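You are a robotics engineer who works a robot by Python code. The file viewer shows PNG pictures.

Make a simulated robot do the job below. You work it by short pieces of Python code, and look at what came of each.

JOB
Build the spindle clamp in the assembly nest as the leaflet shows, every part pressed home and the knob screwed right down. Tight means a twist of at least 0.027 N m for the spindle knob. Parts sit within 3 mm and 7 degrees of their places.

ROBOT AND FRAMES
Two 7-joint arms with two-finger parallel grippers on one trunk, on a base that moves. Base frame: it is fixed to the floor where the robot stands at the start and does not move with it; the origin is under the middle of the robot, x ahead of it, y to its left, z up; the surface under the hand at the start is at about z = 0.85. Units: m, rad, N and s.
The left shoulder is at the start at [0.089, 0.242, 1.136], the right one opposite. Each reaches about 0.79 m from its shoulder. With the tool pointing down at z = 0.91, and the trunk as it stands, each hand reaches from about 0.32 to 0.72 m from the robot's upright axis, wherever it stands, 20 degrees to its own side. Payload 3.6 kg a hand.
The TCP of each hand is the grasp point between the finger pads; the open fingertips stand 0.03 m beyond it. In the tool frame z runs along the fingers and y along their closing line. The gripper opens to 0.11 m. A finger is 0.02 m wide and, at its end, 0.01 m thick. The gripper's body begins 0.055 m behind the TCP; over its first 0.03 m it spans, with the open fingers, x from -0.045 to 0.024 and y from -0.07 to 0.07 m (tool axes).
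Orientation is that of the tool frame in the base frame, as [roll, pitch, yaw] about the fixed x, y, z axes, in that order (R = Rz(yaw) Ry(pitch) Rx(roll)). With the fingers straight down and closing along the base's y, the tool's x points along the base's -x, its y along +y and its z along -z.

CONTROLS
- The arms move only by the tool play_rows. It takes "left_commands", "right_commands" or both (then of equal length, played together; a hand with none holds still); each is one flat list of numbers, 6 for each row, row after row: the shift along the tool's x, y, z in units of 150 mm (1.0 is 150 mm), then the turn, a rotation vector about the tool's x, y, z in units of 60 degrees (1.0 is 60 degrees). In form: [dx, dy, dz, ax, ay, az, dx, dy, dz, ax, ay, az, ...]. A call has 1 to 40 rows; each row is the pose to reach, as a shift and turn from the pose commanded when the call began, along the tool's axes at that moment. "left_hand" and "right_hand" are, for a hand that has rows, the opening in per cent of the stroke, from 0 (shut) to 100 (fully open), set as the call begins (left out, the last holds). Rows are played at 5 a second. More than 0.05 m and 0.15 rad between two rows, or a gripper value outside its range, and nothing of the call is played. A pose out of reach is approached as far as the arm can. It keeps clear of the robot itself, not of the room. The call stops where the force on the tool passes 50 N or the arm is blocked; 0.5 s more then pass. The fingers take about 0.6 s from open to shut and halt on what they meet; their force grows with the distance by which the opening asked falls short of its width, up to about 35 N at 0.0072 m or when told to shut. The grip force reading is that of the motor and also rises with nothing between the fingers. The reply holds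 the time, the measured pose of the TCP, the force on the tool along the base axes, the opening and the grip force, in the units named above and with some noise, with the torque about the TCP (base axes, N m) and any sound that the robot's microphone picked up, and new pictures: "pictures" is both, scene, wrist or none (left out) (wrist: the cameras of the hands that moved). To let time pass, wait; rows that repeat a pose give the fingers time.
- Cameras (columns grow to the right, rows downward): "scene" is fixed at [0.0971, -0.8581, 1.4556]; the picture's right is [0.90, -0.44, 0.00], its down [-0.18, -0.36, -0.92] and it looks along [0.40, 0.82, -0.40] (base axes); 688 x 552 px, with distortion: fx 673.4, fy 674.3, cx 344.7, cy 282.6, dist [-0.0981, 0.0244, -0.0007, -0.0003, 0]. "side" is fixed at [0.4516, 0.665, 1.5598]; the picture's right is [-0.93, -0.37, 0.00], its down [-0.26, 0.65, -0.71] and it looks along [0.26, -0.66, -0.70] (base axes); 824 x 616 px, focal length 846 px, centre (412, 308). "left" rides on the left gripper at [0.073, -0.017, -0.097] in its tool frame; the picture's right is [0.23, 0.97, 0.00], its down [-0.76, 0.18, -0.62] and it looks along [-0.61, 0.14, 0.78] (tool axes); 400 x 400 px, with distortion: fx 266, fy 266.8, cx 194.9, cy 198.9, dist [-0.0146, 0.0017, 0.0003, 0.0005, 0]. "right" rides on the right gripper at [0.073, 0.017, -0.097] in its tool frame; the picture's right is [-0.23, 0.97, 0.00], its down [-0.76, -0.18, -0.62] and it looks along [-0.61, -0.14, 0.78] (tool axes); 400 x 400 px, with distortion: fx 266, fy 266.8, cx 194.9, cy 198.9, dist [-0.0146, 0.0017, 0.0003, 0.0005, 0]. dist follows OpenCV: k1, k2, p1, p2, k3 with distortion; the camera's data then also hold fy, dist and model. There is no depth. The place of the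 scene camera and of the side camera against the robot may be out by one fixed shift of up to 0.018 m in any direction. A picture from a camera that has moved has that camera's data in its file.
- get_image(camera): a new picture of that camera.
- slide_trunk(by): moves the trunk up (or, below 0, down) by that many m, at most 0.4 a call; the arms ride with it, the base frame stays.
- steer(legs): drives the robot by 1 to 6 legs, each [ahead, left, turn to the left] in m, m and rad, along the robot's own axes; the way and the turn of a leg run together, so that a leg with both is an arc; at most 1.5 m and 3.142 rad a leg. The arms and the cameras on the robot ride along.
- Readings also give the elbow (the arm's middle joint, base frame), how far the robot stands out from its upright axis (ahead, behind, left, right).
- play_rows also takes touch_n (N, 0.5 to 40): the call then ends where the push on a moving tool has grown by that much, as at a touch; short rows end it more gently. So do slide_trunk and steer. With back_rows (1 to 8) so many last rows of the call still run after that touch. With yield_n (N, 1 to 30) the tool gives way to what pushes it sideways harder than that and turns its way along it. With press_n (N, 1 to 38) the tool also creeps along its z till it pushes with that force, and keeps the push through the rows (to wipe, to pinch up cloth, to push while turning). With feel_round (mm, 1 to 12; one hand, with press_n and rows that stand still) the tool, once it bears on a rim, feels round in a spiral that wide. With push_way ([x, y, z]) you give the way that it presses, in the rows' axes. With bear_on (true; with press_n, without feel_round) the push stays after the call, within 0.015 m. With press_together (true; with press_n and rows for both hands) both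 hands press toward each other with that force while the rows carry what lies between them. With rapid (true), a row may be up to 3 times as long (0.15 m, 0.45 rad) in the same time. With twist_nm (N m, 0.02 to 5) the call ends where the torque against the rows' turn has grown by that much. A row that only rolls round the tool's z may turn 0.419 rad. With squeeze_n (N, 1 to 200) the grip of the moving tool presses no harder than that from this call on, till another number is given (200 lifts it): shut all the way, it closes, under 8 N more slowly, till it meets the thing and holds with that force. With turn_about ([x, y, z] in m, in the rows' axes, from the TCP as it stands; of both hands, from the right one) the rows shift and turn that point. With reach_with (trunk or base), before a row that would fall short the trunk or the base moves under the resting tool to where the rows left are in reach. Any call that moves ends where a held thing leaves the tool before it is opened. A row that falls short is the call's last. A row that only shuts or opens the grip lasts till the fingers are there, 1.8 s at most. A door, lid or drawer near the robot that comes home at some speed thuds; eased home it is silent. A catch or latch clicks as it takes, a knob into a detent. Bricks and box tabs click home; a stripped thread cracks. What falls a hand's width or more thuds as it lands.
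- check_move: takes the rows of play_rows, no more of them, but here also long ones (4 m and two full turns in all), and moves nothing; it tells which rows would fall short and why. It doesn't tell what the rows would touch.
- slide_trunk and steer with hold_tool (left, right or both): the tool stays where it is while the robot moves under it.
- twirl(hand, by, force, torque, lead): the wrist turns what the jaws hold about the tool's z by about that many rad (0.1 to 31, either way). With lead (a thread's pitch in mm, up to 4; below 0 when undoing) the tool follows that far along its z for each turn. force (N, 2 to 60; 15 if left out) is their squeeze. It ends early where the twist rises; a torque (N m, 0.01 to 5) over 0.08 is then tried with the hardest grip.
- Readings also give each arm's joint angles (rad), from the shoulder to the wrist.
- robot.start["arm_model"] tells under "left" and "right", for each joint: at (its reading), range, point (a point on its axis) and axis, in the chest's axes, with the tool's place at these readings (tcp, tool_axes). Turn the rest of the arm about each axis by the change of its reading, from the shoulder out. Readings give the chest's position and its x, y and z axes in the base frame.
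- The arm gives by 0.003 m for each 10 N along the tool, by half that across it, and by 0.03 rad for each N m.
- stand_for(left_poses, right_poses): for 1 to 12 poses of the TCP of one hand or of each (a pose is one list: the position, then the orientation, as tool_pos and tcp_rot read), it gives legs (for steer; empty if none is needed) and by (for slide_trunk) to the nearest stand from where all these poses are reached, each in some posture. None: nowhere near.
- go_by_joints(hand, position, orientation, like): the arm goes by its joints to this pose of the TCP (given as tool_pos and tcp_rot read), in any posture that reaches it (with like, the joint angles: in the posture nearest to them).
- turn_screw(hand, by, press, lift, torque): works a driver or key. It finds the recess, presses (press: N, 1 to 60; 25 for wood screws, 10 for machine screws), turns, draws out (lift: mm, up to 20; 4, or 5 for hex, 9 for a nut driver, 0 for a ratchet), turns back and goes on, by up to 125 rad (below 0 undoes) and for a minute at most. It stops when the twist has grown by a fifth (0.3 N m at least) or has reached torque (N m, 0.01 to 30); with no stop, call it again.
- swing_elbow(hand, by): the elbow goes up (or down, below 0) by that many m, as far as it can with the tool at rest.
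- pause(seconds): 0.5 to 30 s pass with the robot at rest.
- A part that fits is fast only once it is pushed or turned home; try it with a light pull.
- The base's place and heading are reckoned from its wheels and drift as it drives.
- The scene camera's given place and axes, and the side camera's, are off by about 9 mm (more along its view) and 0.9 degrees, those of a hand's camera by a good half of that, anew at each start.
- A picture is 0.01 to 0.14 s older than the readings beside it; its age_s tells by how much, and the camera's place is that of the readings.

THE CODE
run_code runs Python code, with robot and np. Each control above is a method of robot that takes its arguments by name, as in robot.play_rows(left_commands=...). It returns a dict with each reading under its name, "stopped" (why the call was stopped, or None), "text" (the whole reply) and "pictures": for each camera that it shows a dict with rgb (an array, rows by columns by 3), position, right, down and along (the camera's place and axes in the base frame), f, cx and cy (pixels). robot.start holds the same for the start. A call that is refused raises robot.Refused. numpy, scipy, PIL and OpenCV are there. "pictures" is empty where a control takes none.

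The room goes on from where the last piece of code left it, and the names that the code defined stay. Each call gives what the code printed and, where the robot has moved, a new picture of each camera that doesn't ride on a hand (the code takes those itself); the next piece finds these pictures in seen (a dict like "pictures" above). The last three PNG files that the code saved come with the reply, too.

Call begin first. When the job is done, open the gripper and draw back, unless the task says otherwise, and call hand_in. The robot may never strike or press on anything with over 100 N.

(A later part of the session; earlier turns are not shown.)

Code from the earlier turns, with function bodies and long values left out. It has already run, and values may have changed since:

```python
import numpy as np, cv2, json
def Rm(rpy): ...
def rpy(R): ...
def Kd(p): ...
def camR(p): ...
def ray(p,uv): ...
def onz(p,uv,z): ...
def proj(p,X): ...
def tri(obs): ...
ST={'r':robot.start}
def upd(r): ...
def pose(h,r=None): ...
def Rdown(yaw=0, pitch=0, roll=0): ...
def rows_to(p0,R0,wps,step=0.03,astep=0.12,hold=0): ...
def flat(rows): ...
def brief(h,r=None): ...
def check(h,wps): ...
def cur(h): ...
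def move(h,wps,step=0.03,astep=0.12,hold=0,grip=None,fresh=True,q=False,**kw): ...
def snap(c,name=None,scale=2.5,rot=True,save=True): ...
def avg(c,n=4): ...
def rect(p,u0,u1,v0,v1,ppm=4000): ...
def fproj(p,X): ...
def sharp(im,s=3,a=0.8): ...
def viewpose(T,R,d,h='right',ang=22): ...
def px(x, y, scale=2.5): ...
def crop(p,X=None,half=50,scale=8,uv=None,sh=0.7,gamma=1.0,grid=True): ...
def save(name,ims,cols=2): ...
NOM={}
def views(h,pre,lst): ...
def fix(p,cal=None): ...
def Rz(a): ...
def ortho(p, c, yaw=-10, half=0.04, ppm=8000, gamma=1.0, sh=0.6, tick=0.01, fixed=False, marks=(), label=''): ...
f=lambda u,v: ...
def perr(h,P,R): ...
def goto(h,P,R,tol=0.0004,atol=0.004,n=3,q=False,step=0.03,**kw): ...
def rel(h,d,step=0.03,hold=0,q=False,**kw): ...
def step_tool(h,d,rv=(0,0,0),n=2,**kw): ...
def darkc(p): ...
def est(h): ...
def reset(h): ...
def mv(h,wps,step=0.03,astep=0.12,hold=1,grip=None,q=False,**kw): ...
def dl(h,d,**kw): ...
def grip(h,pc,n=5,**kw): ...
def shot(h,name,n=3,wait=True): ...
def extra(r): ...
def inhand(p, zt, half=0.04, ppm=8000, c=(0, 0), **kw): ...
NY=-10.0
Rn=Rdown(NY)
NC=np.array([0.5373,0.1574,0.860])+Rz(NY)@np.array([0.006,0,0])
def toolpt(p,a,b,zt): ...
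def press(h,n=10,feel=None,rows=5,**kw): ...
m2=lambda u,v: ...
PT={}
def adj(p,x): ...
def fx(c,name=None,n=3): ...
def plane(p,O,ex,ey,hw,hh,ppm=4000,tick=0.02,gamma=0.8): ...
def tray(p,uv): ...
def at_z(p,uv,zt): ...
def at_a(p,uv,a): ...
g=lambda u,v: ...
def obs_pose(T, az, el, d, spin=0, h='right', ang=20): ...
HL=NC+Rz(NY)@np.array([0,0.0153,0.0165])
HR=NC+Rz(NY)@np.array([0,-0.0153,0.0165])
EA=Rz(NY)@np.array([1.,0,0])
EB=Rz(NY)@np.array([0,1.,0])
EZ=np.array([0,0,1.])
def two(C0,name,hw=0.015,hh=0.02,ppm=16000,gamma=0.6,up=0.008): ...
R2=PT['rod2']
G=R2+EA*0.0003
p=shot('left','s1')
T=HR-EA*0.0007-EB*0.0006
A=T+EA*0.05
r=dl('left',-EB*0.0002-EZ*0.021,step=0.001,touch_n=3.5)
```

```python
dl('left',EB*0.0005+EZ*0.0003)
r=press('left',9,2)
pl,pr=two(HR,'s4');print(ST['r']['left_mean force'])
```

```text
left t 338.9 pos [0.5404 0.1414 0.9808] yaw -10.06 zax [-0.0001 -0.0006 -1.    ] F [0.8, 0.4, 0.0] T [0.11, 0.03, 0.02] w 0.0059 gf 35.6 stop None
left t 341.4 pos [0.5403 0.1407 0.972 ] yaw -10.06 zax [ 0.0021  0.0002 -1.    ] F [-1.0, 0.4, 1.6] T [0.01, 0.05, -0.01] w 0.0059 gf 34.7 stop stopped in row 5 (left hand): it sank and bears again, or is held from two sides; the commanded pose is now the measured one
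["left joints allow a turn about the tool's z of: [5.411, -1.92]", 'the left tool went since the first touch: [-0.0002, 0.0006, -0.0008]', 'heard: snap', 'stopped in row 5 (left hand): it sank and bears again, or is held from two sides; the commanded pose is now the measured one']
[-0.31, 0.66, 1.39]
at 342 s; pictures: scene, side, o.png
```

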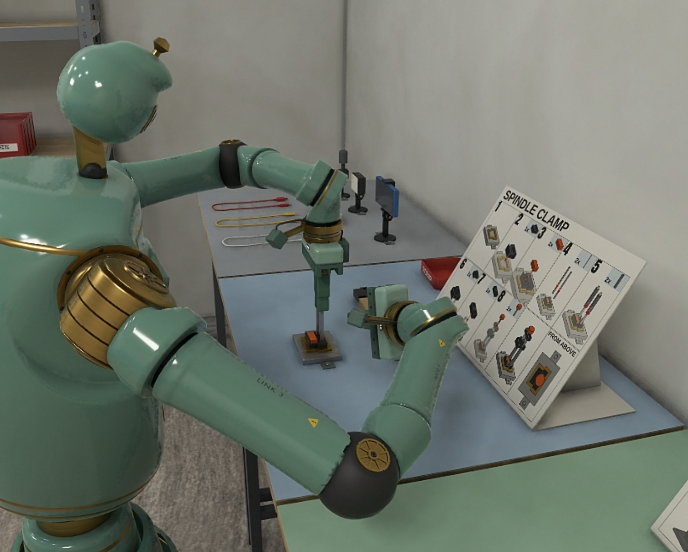

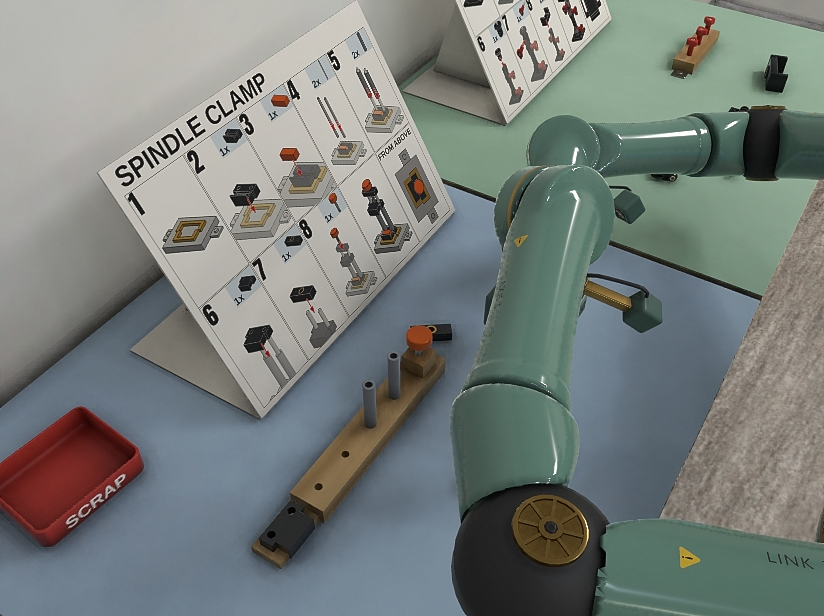

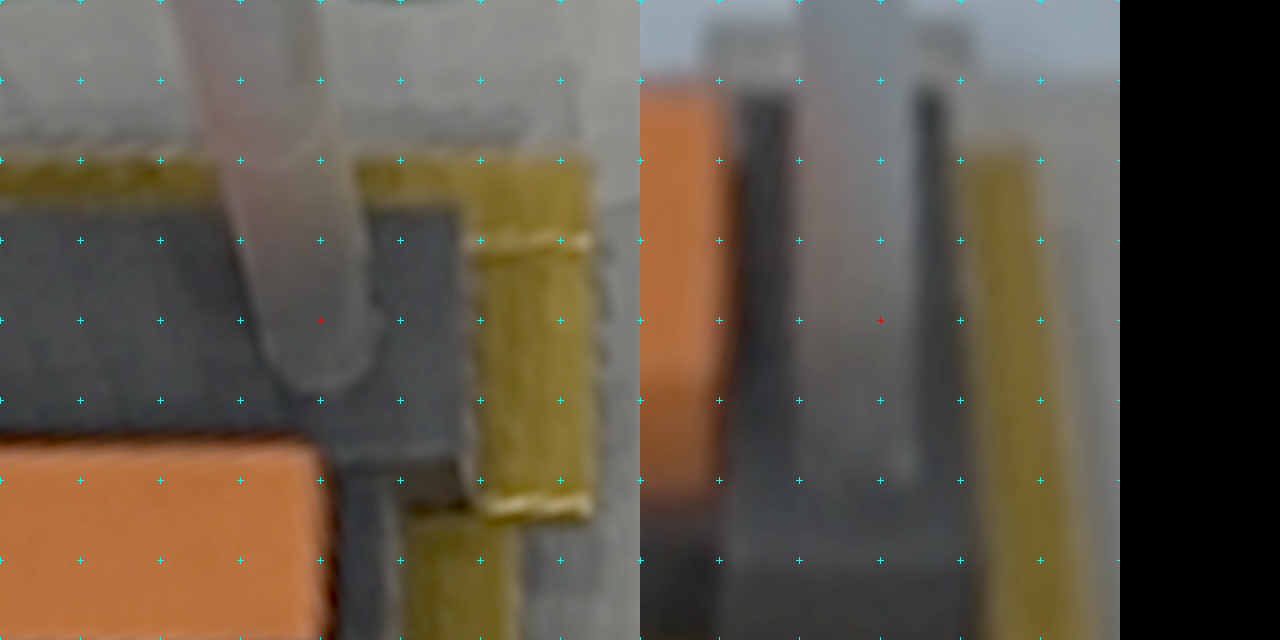

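```python
P2=est('left')[0]
r=press('left',8,rows=6)
r=grip('left',13);extra(r)
r=dl('left',(0,0,0.055),step=0.008);extra(r)
mv('left',((NC[0],NC[1],1.027),Rn),grip=60)
RT=NC+[0,0,0.121]
pl=shot('left','s5l');pr=shot('right','s5r',wait=False)
mv('left',((NC[0]+0.025,NC[1],1.03),Rdown(-10,-20)))
pl2=shot('left','s6l')
save('o',[ortho(q,RT,yaw=NY,half=0.025,ppm=12000,tick=0.005,marks=[(0,0.0153,0.003),(0,-0.0153,0.003)]) for q in(pl,pl2)]+[plane(pr,HR+[0,0,0.06],EA,-EZ,0.025,0.07,4300,tick=0.01)],3)
print(Rz(-NY)@(P2-HR))
```

```text
left t 343.3 pos [0.5403 0.1406 0.972 ] yaw -10.06 zax [ 0.0001  0.0006 -1.    ] F [-1.0, 0.9, 8.5] T [0.08, 0.11, 0.03] w 0.0059 gf 35.0 stop None
["left joints allow a turn about the tool's z of: [5.411, -1.92]"]
left t 345.6 pos [0.5404 0.1408 0.9718] yaw -10.06 zax [ 0.0001  0.0006 -1.    ] F [0.0, -0.7, -0.4] T [0.01, -0.01, -0.03] w 0.0149 gf 0.0 stop None
["left joints allow a turn about the tool's z of: [5.411, -1.92]"]
left t 347.4 pos [0.5409 0.1402 1.0235] yaw -10.06 zax [-0.0009  0.0008 -1.    ] F [0.2, 0.4, 0.0] T [0.0, 0.01, 0.0] w 0.0149 gf 0.1 stop None
["left joints allow a turn about the tool's z of: [5.411, -1.92]"]
left t 348.3 pos [0.5445 0.1569 1.0252] yaw -10.00 zax [-0.0011 -0.0004 -1.    ] F [0.0, 0.0, -0.6] T [-0.02, -0.01, 0.03] w 0.0657 gf 0.1 stop None
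left t 350.6 pos [0.5678 0.1565 1.025 ] yaw -10.03 zax [-0.3263  0.0536 -0.9437] F [-0.2, 0.6, 1.3] T [-0.02, 0.01, -0.02] w 0.0657 gf 0.1 stop None
[-0.0001 -0.0006  0.0955]
at 351 s; pictures: scene, side, o.png
```

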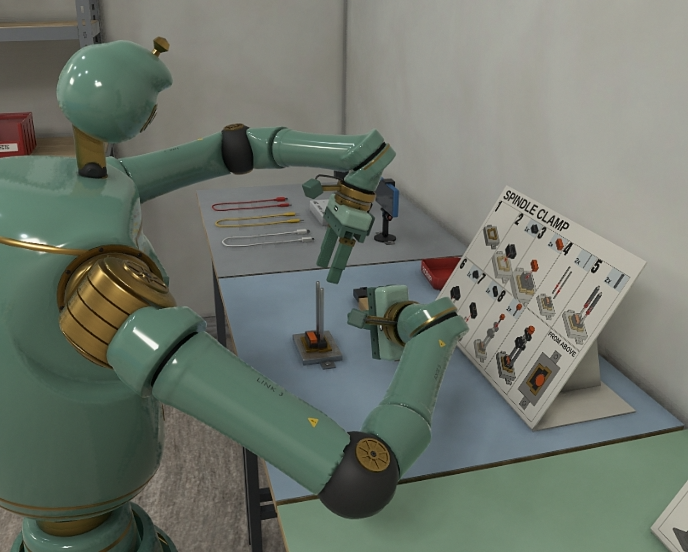

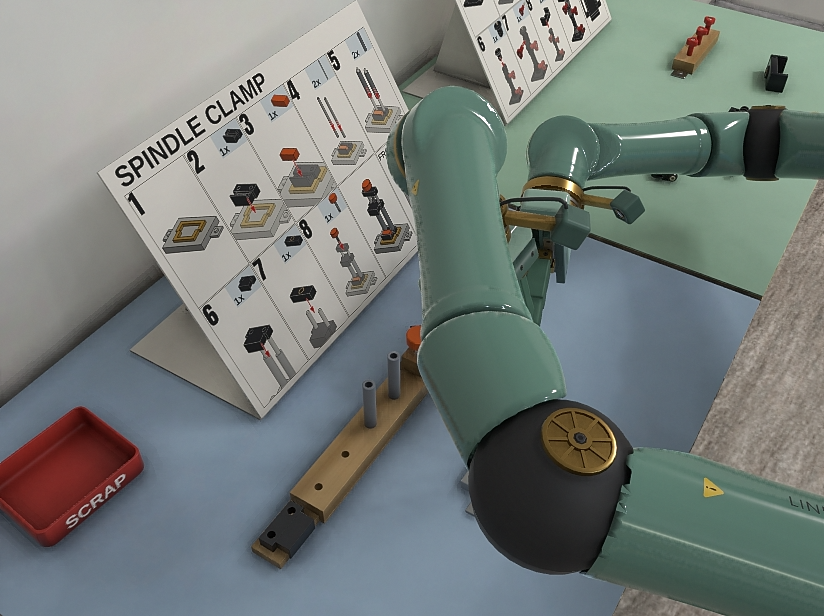

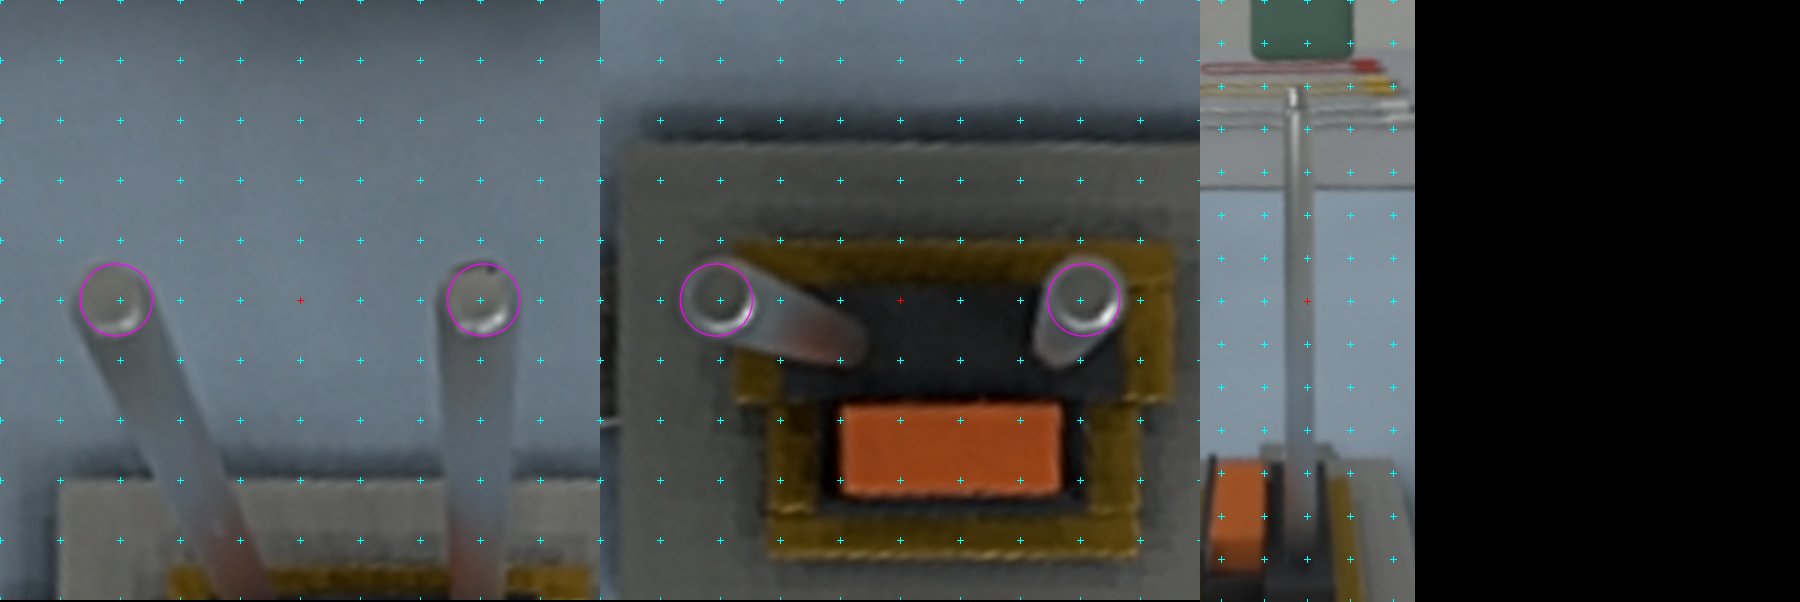

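```python
S1=PT['sl1']
mv('left',[((0.60,0.18,1.04),Rn),((S1[0],S1[1],1.02),Rn)],grip=28)
mv('left',((S1[0],S1[1],0.976),Rn),step=0.015)
p=shot('left','t0')
save('o',[ortho(p,S1,yaw=NY,half=0.02,ppm=16000,marks=[(0,0,0.0035),(0,0,0.006)]),cv2.resize(p['rgb'],(640,640),interpolation=cv2.INTER_CUBIC)])
print(Rz(-NY)@(toolpt(p,0,0,0.04)-S1))
```

```text
left t 352.8 pos [0.6863 0.1769 1.0198] yaw -9.95 zax [ 0.002   0.0053 -1.    ] F [-0.9, -0.2, -0.1] T [-0.01, -0.01, 0.01] w 0.0308 gf 0.1 stop None
left t 353.7 pos [0.6865 0.1775 0.9754] yaw -10.12 zax [-0.0006 -0.0035 -1.    ] F [-0.4, 0.4, 0.5] T [0.0, -0.01, 0.04] w 0.0308 gf 0.1 stop None
[-0.0008  0.0005 -0.0001]
at 354 s; pictures: scene, side, o.png
```

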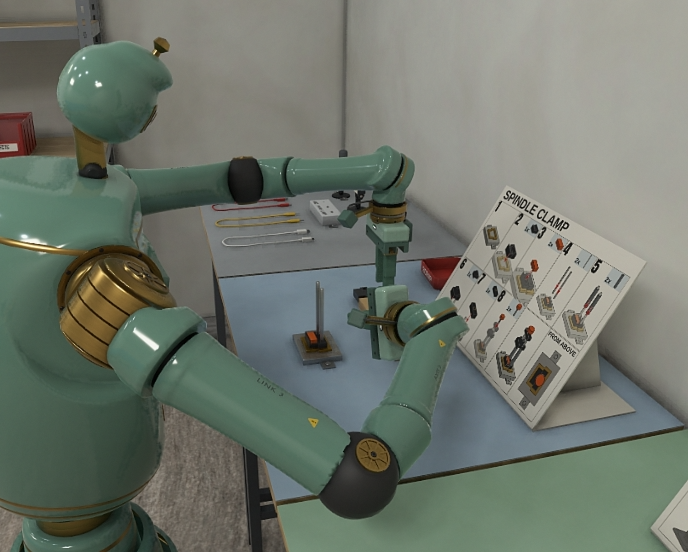

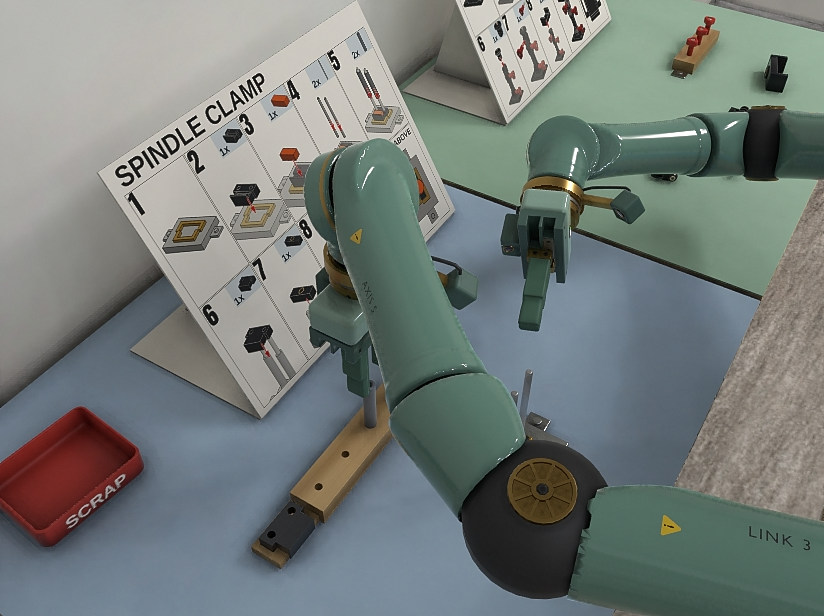

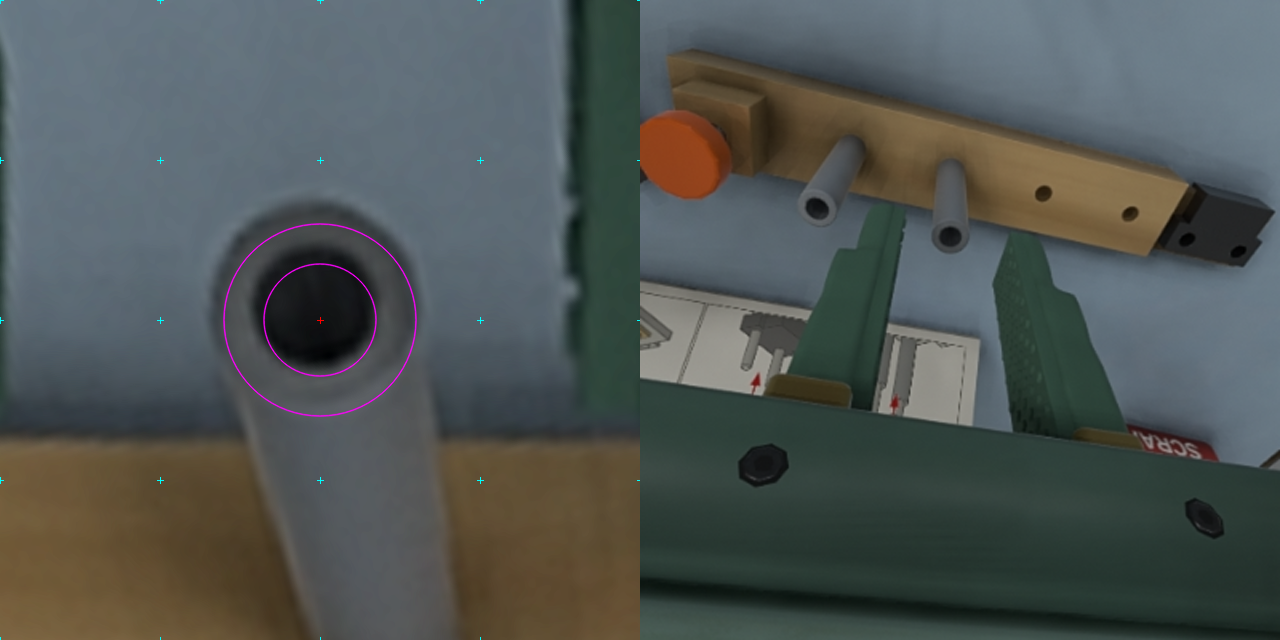

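```python
P=est('left')[0];G=P+EA*0.0015-EB*0.0002
r=mv('left',((G[0],G[1],0.936),Rn),step=0.006,touch_n=3)
grip('left',0,n=6,squeeze_n=30)
p=shot('left','t1');print(ST['r']['left_mean force'])
r=dl('left',(0,0,0.06),step=0.003,touch_n=5);extra(r)
p2=shot('left','t2');print(ST['r']['left_mean force'])
save('o',[cv2.resize(q['rgb'][:280],(800,560),interpolation=cv2.INTER_CUBIC) for q in(p,p2)],2)
```

```text
left t 356.5 pos [0.6886 0.1763 0.9365] yaw -10.12 zax [-0.0003 -0.0016 -1.    ] F [0.0, 0.1, -0.6] T [-0.03, 0.01, 0.05] w 0.0308 gf 0.1 stop None
left t 358.4 pos [0.6891 0.1762 0.9369] yaw -10.18 zax [-0.0003  0.0037 -1.    ] F [-0.4, 0.3, 1.9] T [-0.01, 0.06, 0.02] w 0.012 gf 27.4 stop None
[-0.38, -0.21, 1.99]
left t 363.4 pos [0.6895 0.1755 0.9966] yaw -10.06 zax [-0.0004  0.0037 -1.    ] F [0.6, 0.2, 0.4] T [0.03, 0.02, 0.03] w 0.012 gf 26.7 stop None
["left joints allow a turn about the tool's z of: [4.712, -2.094]"]
[-0.43, -0.27, -0.29]
at 364 s; pictures: scene, side, o.png
```

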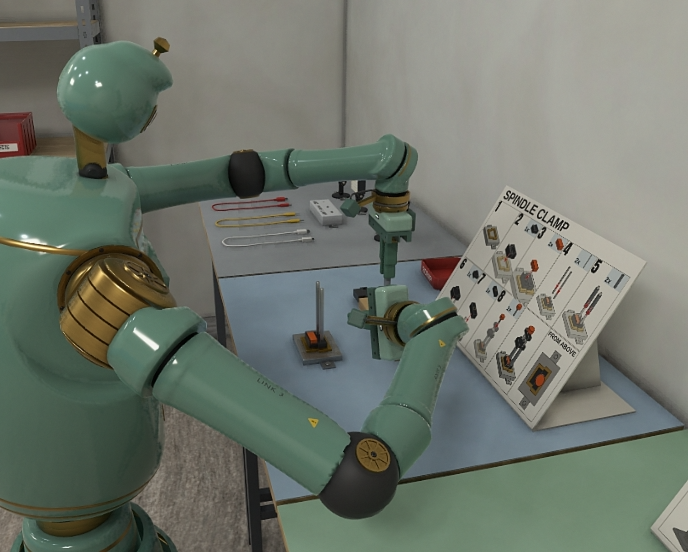

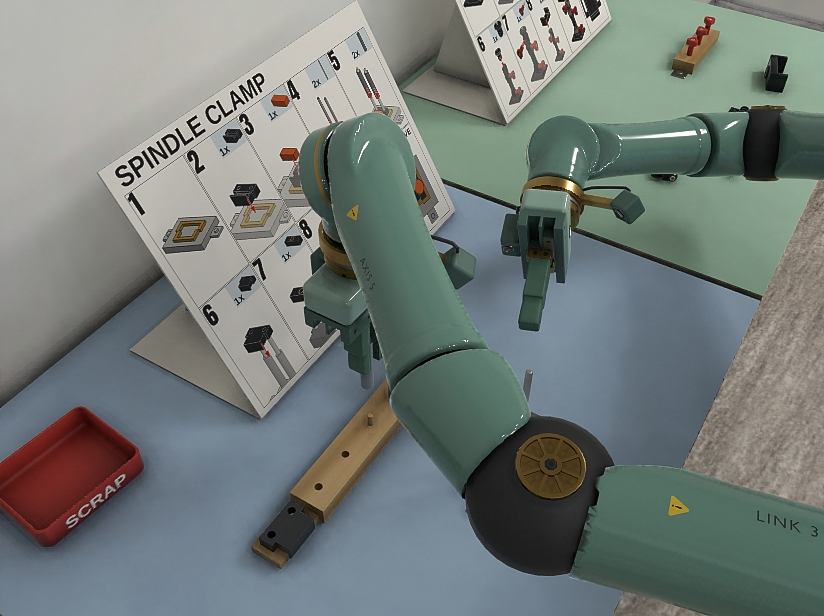

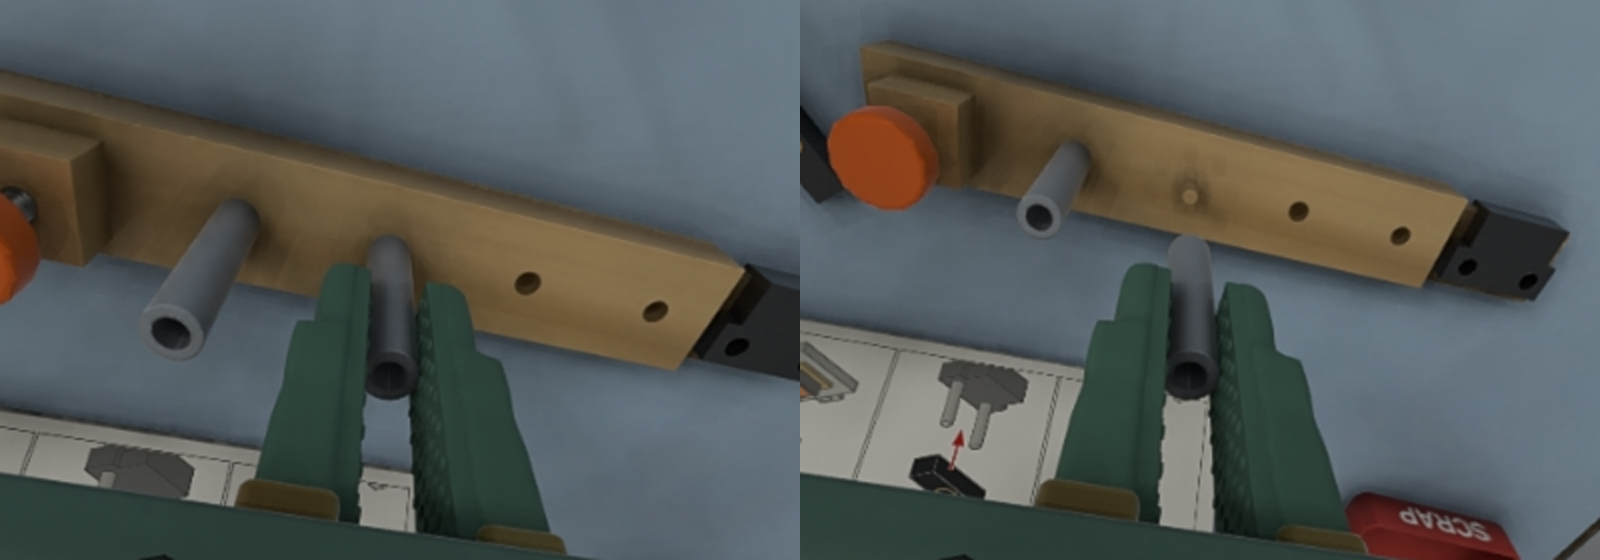

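```python
TLp=np.r_[HL[:2],0.981];TRp=np.r_[HR[:2],0.981]
T=HL-EA*0.0005-EB*0.0003
mv('left',[((0.68,0.178,1.07),Rn),((T[0],T[1],1.07),Rn)],step=0.025)
r=mv('left',((T[0],T[1],1.046),Rn),step=0.005,touch_n=3)
def two(C0,name,hw=0.015,hh=0.02,ppm=16000,gamma=0.7,up=0.004):
    pl=shot('left',name+'l');pr=shot('right',name+'r',wait=False)
    O=np.array(C0)+[0,0,up]
    i1=ortho(pl,C0,yaw=NY,half=hh,ppm=ppm,gamma=gamma,tick=0.005);i2=plane(pr,O,EA,-EZ,hw,hh,ppm,tick=0.005,gamma=gamma)
    i3=plane(pl,O+[0,0,0.005],-EB,-EZ,hw,hh,ppm,tick=0.005,gamma=gamma)
    save('o',np.hstack([i1,i3,sharp(i2,ppm*0.0008,0.3)]));return pl,pr
pl,pr=two(TLp,'t3')
```

```text
left t 366.3 pos [0.5445 0.1711 1.0681] yaw -10.06 zax [-0.0004  0.0037 -1.    ] F [-0.2, -0.1, 0.0] T [0.02, -0.03, 0.02] w 0.012 gf 26.8 stop None
left t 367.6 pos [0.5465 0.1711 1.047 ] yaw -10.06 zax [ 0.0016  0.0034 -1.    ] F [0.0, -0.4, 1.0] T [0.02, 0.01, -0.01] w 0.012 gf 27.2 stop None
at 368 s; pictures: scene, side, o.png
```

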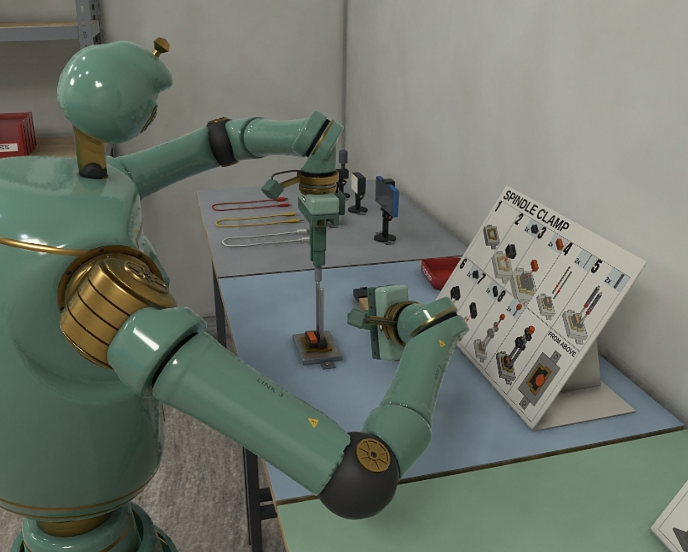

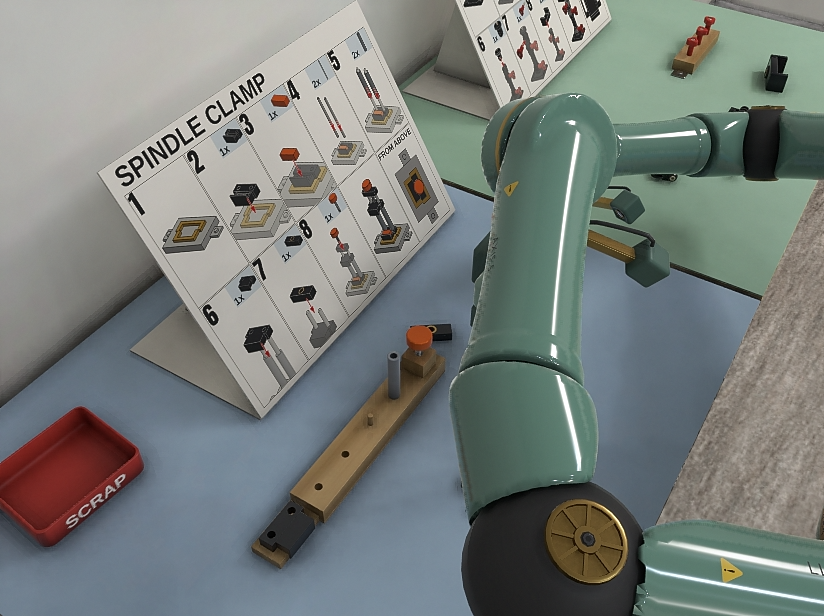

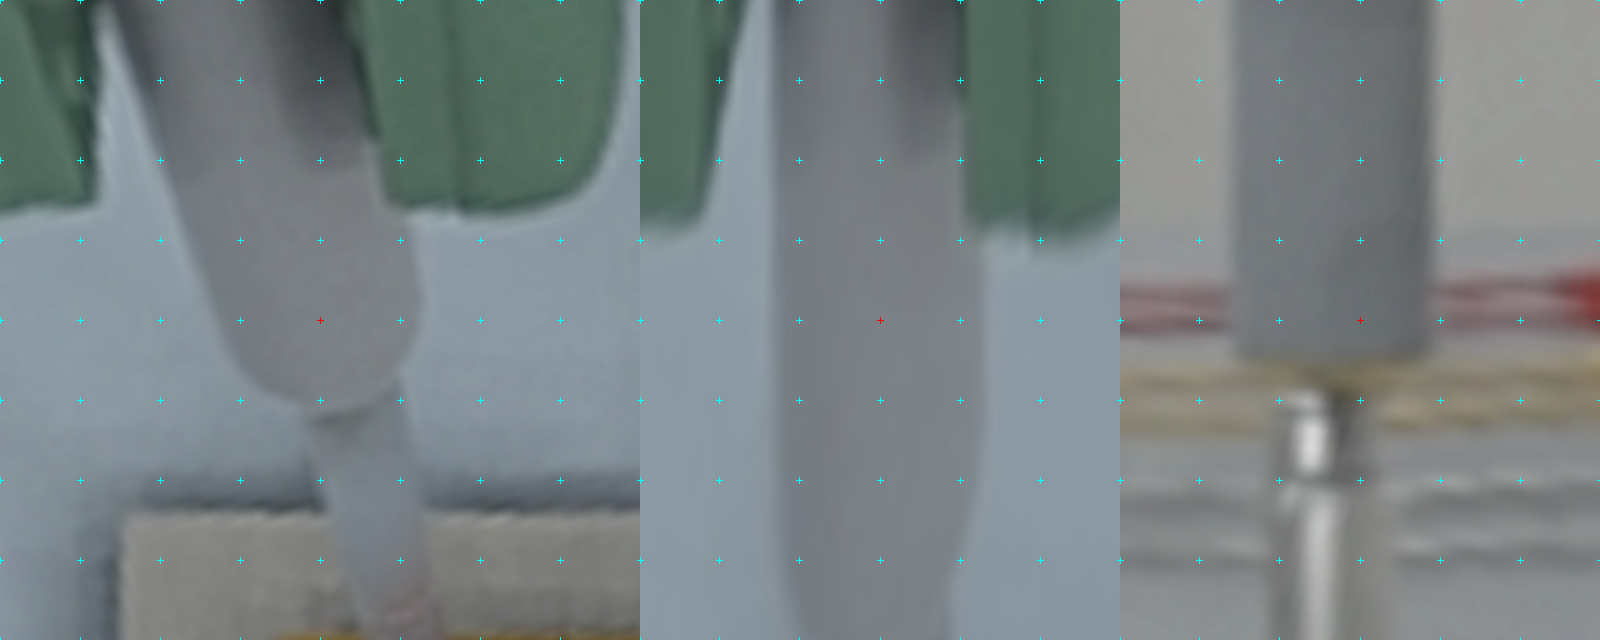

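```python
dl('left',-EA*0.0004-EB*0.0005)
r=dl('left',-EZ*0.016,step=0.001,touch_n=2.5);extra(r)
pl,pr=two(TLp,'t4');print(ST['r']['left_mean force'])
```

```text
left t 368.6 pos [0.5451 0.1712 1.0466] yaw -10.06 zax [ 0.0016  0.0034 -1.    ] F [-0.1, -0.9, 0.0] T [-0.01, 0.03, 0.01] w 0.012 gf 26.9 stop None
left t 372.2 pos [0.5461 0.1717 1.0311] yaw -10.18 zax [-0.0023  0.0041 -1.    ] F [-1.6, 0.7, 0.8] T [0.02, 0.07, -0.01] w 0.012 gf 27.0 stop None
["left joints allow a turn about the tool's z of: [5.411, -1.92]"]
[-0.98, 0.04, 0.24]
at 373 s; pictures: scene, side, o.png
```

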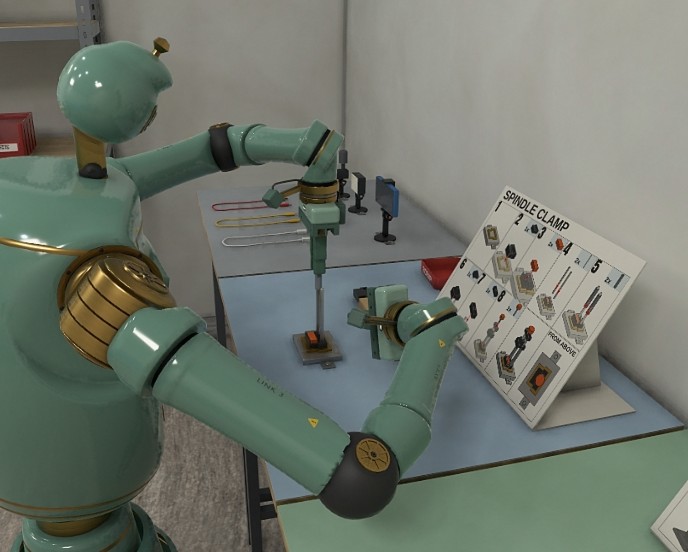

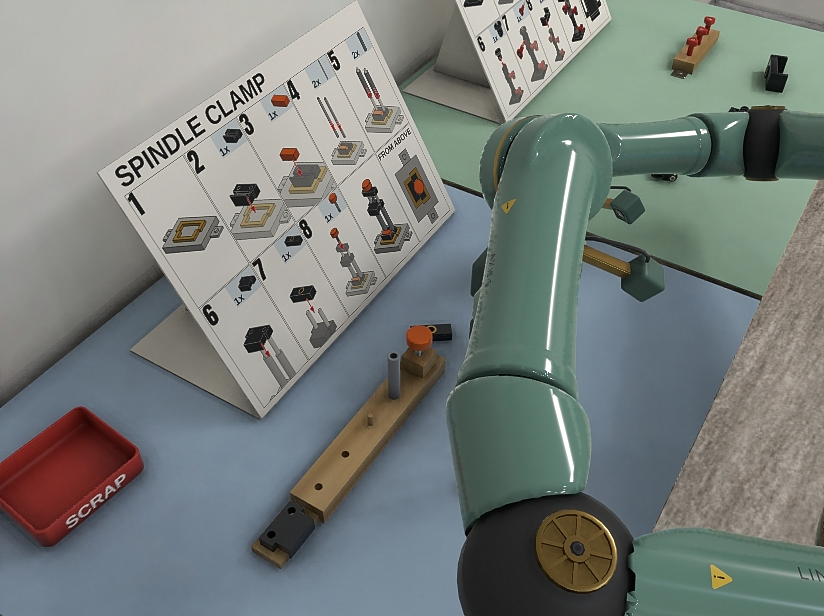

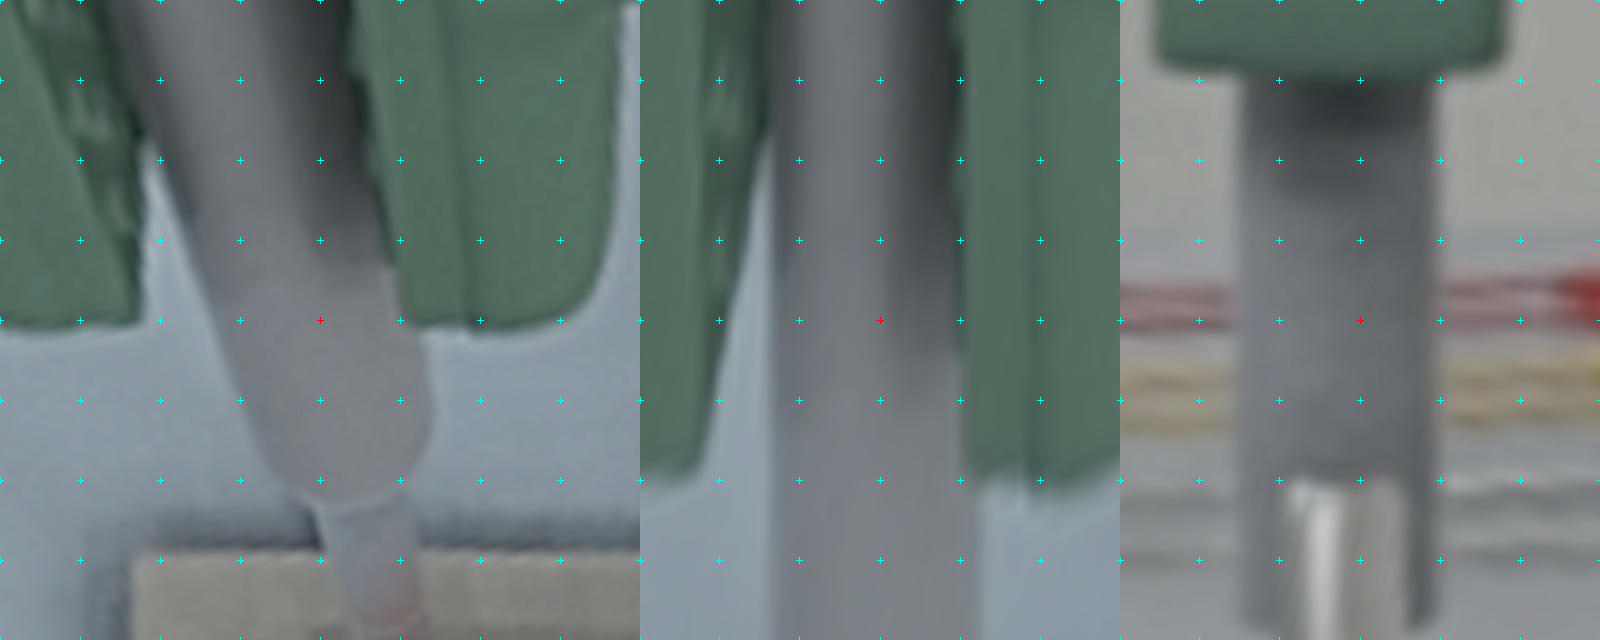

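```python
def slide(h,zend,stage=0.02,touch=3.5,step=0.002,gain=0.0003):
    for i in range(12):
        F=np.array(ST['r'][h+'_mean force']) if (h+'_mean force') in ST['r'] else np.zeros(3)
        c=np.clip(F[:2]*gain,-0.0008,0.0008)*(np.abs(F[:2])>0.6)
        z=est(h)[0][2];dz=min(stage,z-zend)
        if dz<1e-4: break
        r=dl(h,(c[0],c[1],-dz),step=step,touch_n=touch,q=True)
        upd(robot.pause(seconds=0.5))
        hs=[l for l in (r['text']+'\n'+ST['r']['text']).split('\n') if l.startswith('heard')]
        print(pose(h)[0],ST['r'][h+'_mean force'],ST['r'][h+'_torque'],hs,r['stopped'] and 'STOP')
        if r['stopped'] or hs: break
slide('left',0.932)
pl,pr=two(HL,'t5',hw=0.02,hh=0.035,ppm=9000,up=0.02)
```

```text
[0.5436 0.1704 1.011 ] [-0.13, 0.01, -0.41] [-0.01, 0.02, 0.02] [] None
[0.5458 0.1694 0.9905] [-0.28, 1.59, 0.11] [0.01, 0.0, 0.02] [] None
[0.5452 0.1714 0.9711] [-0.05, -0.36, -0.06] [0.04, 0.0, -0.01] [] None
[0.5452 0.1704 0.9509] [1.02, 1.36, 0.72] [0.07, 0.0, 0.01] [] None
[0.545  0.1713 0.9399] [-0.93, 0.25, 1.96] [0.01, 0.03, -0.03] [] STOP
at 388 s; pictures: scene, side, o.png
```

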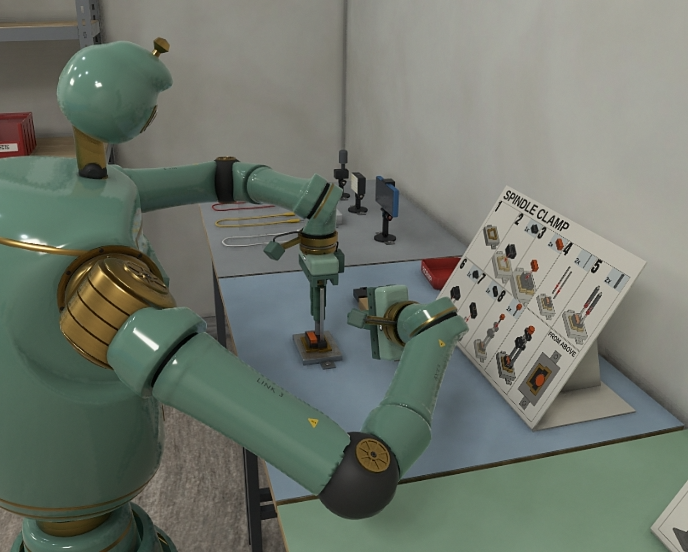

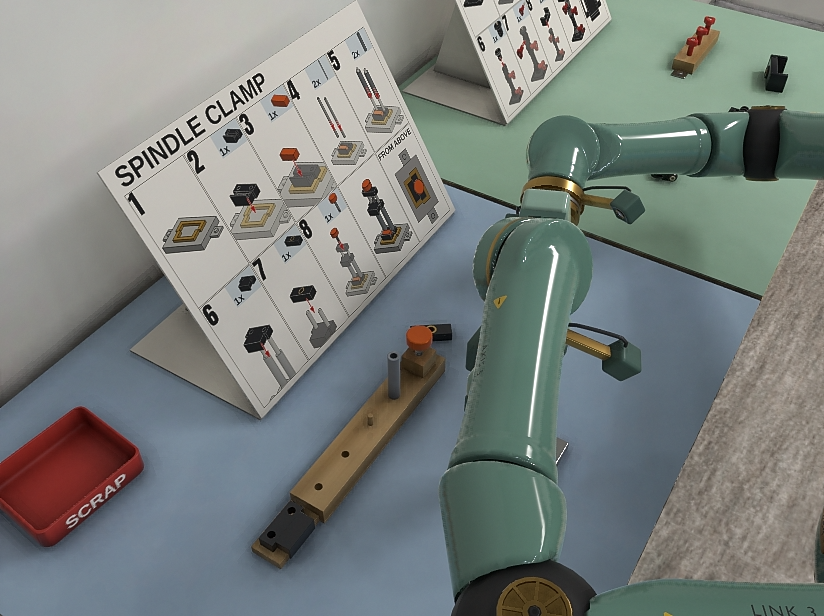

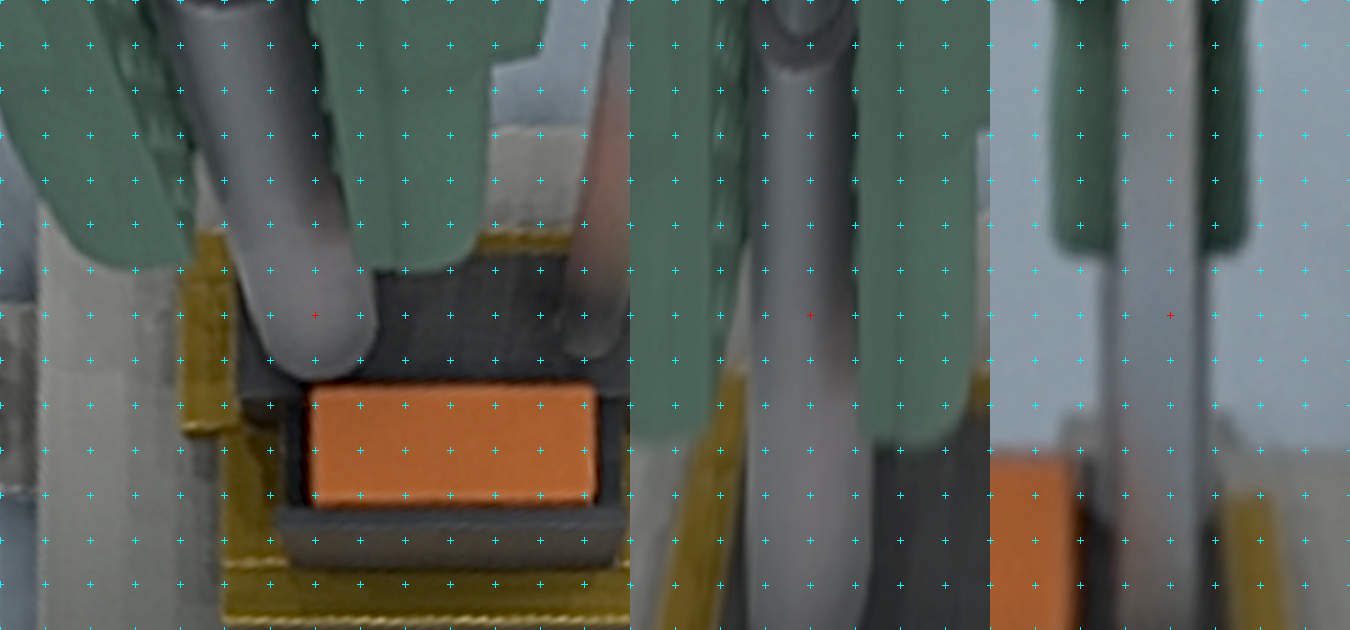

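```python
r=press('left',10,rows=10)
upd(robot.pause(seconds=0.5));print(ST['r']['left_mean force']);extra(ST['r'])
```

```text
left t 390.3 pos [0.5446 0.1715 0.9398] yaw -9.95 zax [ 0.0054  0.0017 -1.    ] F [0.5, 0.6, 10.8] T [0.0, -0.04, 0.0] w 0.012 gf 26.6 stop None
["left joints allow a turn about the tool's z of: [5.411, -1.92]"]
[0.59, 0.24, 10.13]
[]
at 391 s; pictures: scene, side
```

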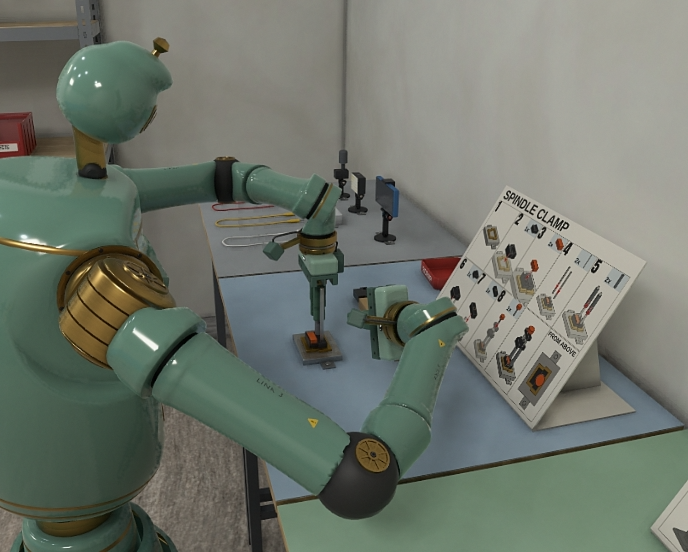

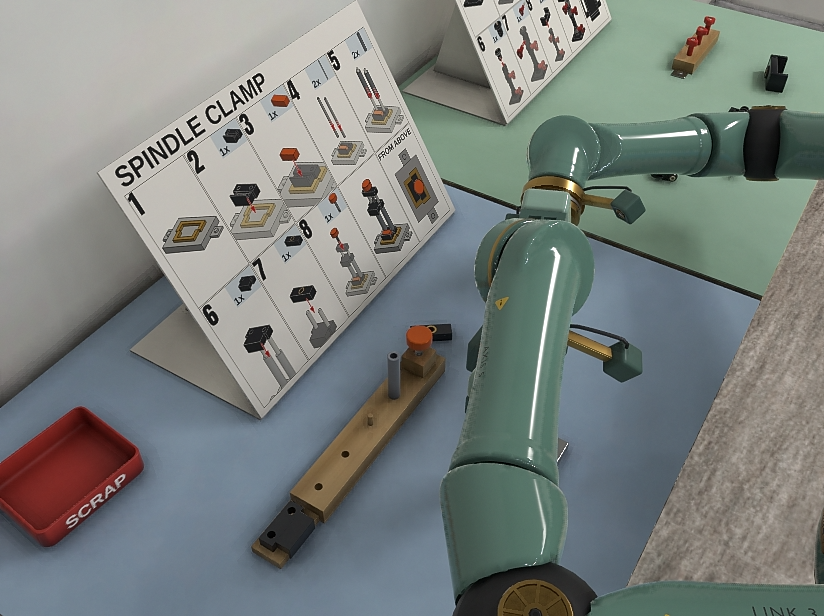

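```python
r=press('left',20,rows=10)
upd(robot.pause(seconds=0.5));print(ST['r']['left_mean force']);extra(ST['r'])
pa=shot('left','t6')
r=dl('left',(0,0,0.004),step=0.001);extra(r)
upd(robot.pause(seconds=0.5));print(ST['r']['left_mean force']);extra(ST['r'])
```

```text
left t 393.0 pos [0.5452 0.1713 0.9387] yaw -10.06 zax [ 0.0068 -0.0018 -1.    ] F [0.9, 1.7, 18.5] T [0.03, -0.02, -0.01] w 0.0121 gf 27.3 stop None
["left joints allow a turn about the tool's z of: [5.411, -1.92]"]
[0.86, 1.03, 19.08]
[]
left t 395.1 pos [0.5453 0.1713 0.9387] yaw -10.06 zax [ 0.0048 -0.0015 -1.    ] F [1.5, 0.3, 9.7] T [-0.03, -0.07, 0.04] w 0.0121 gf 27.9 stop None
["left joints allow a turn about the tool's z of: [5.411, -1.92]"]
[0.66, 0.51, 9.77]
[]
at 396 s; pictures: scene, side
```

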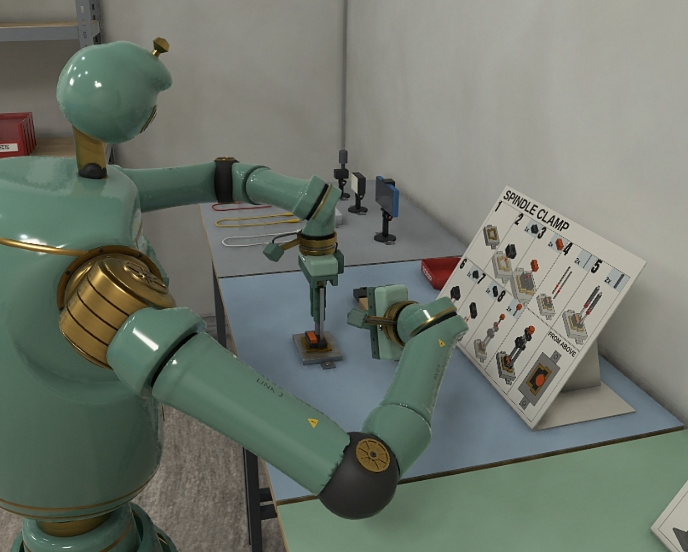

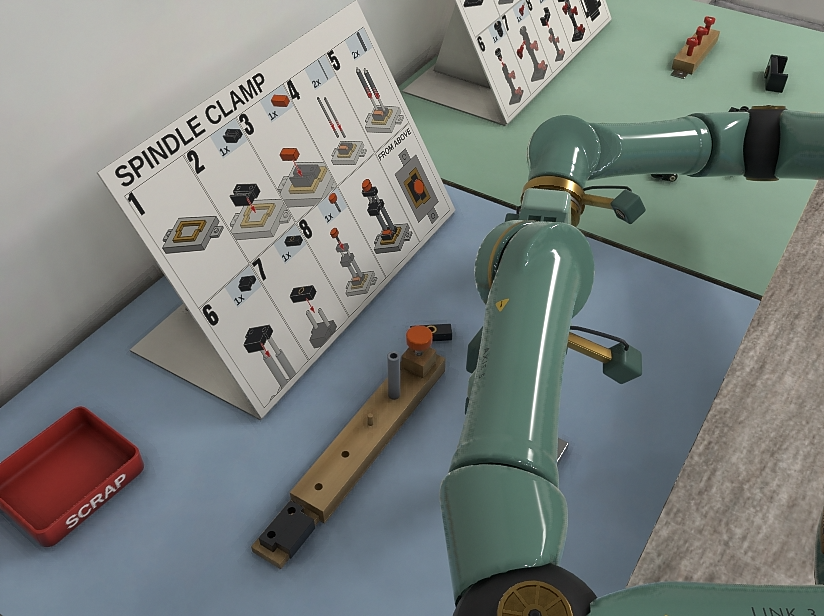

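```python
r=dl('left',(0,0,0.0032),step=0.001);extra(r)
r=grip('left',16);extra(r);reset('left')
r=dl('left',(0,0,0.095),step=0.008,touch_n=3);extra(r)
Pv,Rv=obs_pose(NC+[0,0,0.045],-30,25,0.22,0,h='left',ang=24)
wp=[((0.50,0.2,1.05),Rdown(-20,10)),(Pv+[0,0,0.03],Rv),(Pv,Rv)]
print(Pv,Pv+Rv@NOM['left'][0],check('left',wp))
```

```text
left t 396.7 pos [0.5455 0.1712 0.9387] yaw -10.00 zax [ 0.004  -0.0001 -1.    ] F [-1.1, 1.2, 5.0] T [-0.01, -0.03, 0.0] w 0.0121 gf 27.7 stop None
["left joints allow a turn about the tool's z of: [5.411, -1.92]"]
left t 398.8 pos [0.5455 0.1708 0.939 ] yaw -10.00 zax [ 0.0021  0.0002 -1.    ] F [-1.0, -0.3, 0.6] T [0.04, 0.02, 0.03] w 0.0172 gf 0.1 stop None
["left joints allow a turn about the tool's z of: [5.411, -1.92]"]
left t 403.1 pos [0.5443 0.1711 1.0328] yaw -10.00 zax [ 0.0021  0.0002 -1.    ] F [0.7, 0.3, 1.0] T [-0.03, -0.02, 0.04] w 0.0172 gf 0.1 stop None
["left joints allow a turn about the tool's z of: [5.411, -1.92]"]
[0.4731 0.1962 0.9727] [0.3615 0.2402 0.9967] left hand would fall short: row 3, 4 (row 3: joint 4 at its end (1 is at the shoulder); short by 0.014 m and 0.14 rad; the last pose is in reach with the trunk moved by 0.1 m; with reach_with the robot looks for a place from which the rows are in reach)
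at 403 s; pictures: scene, side
```

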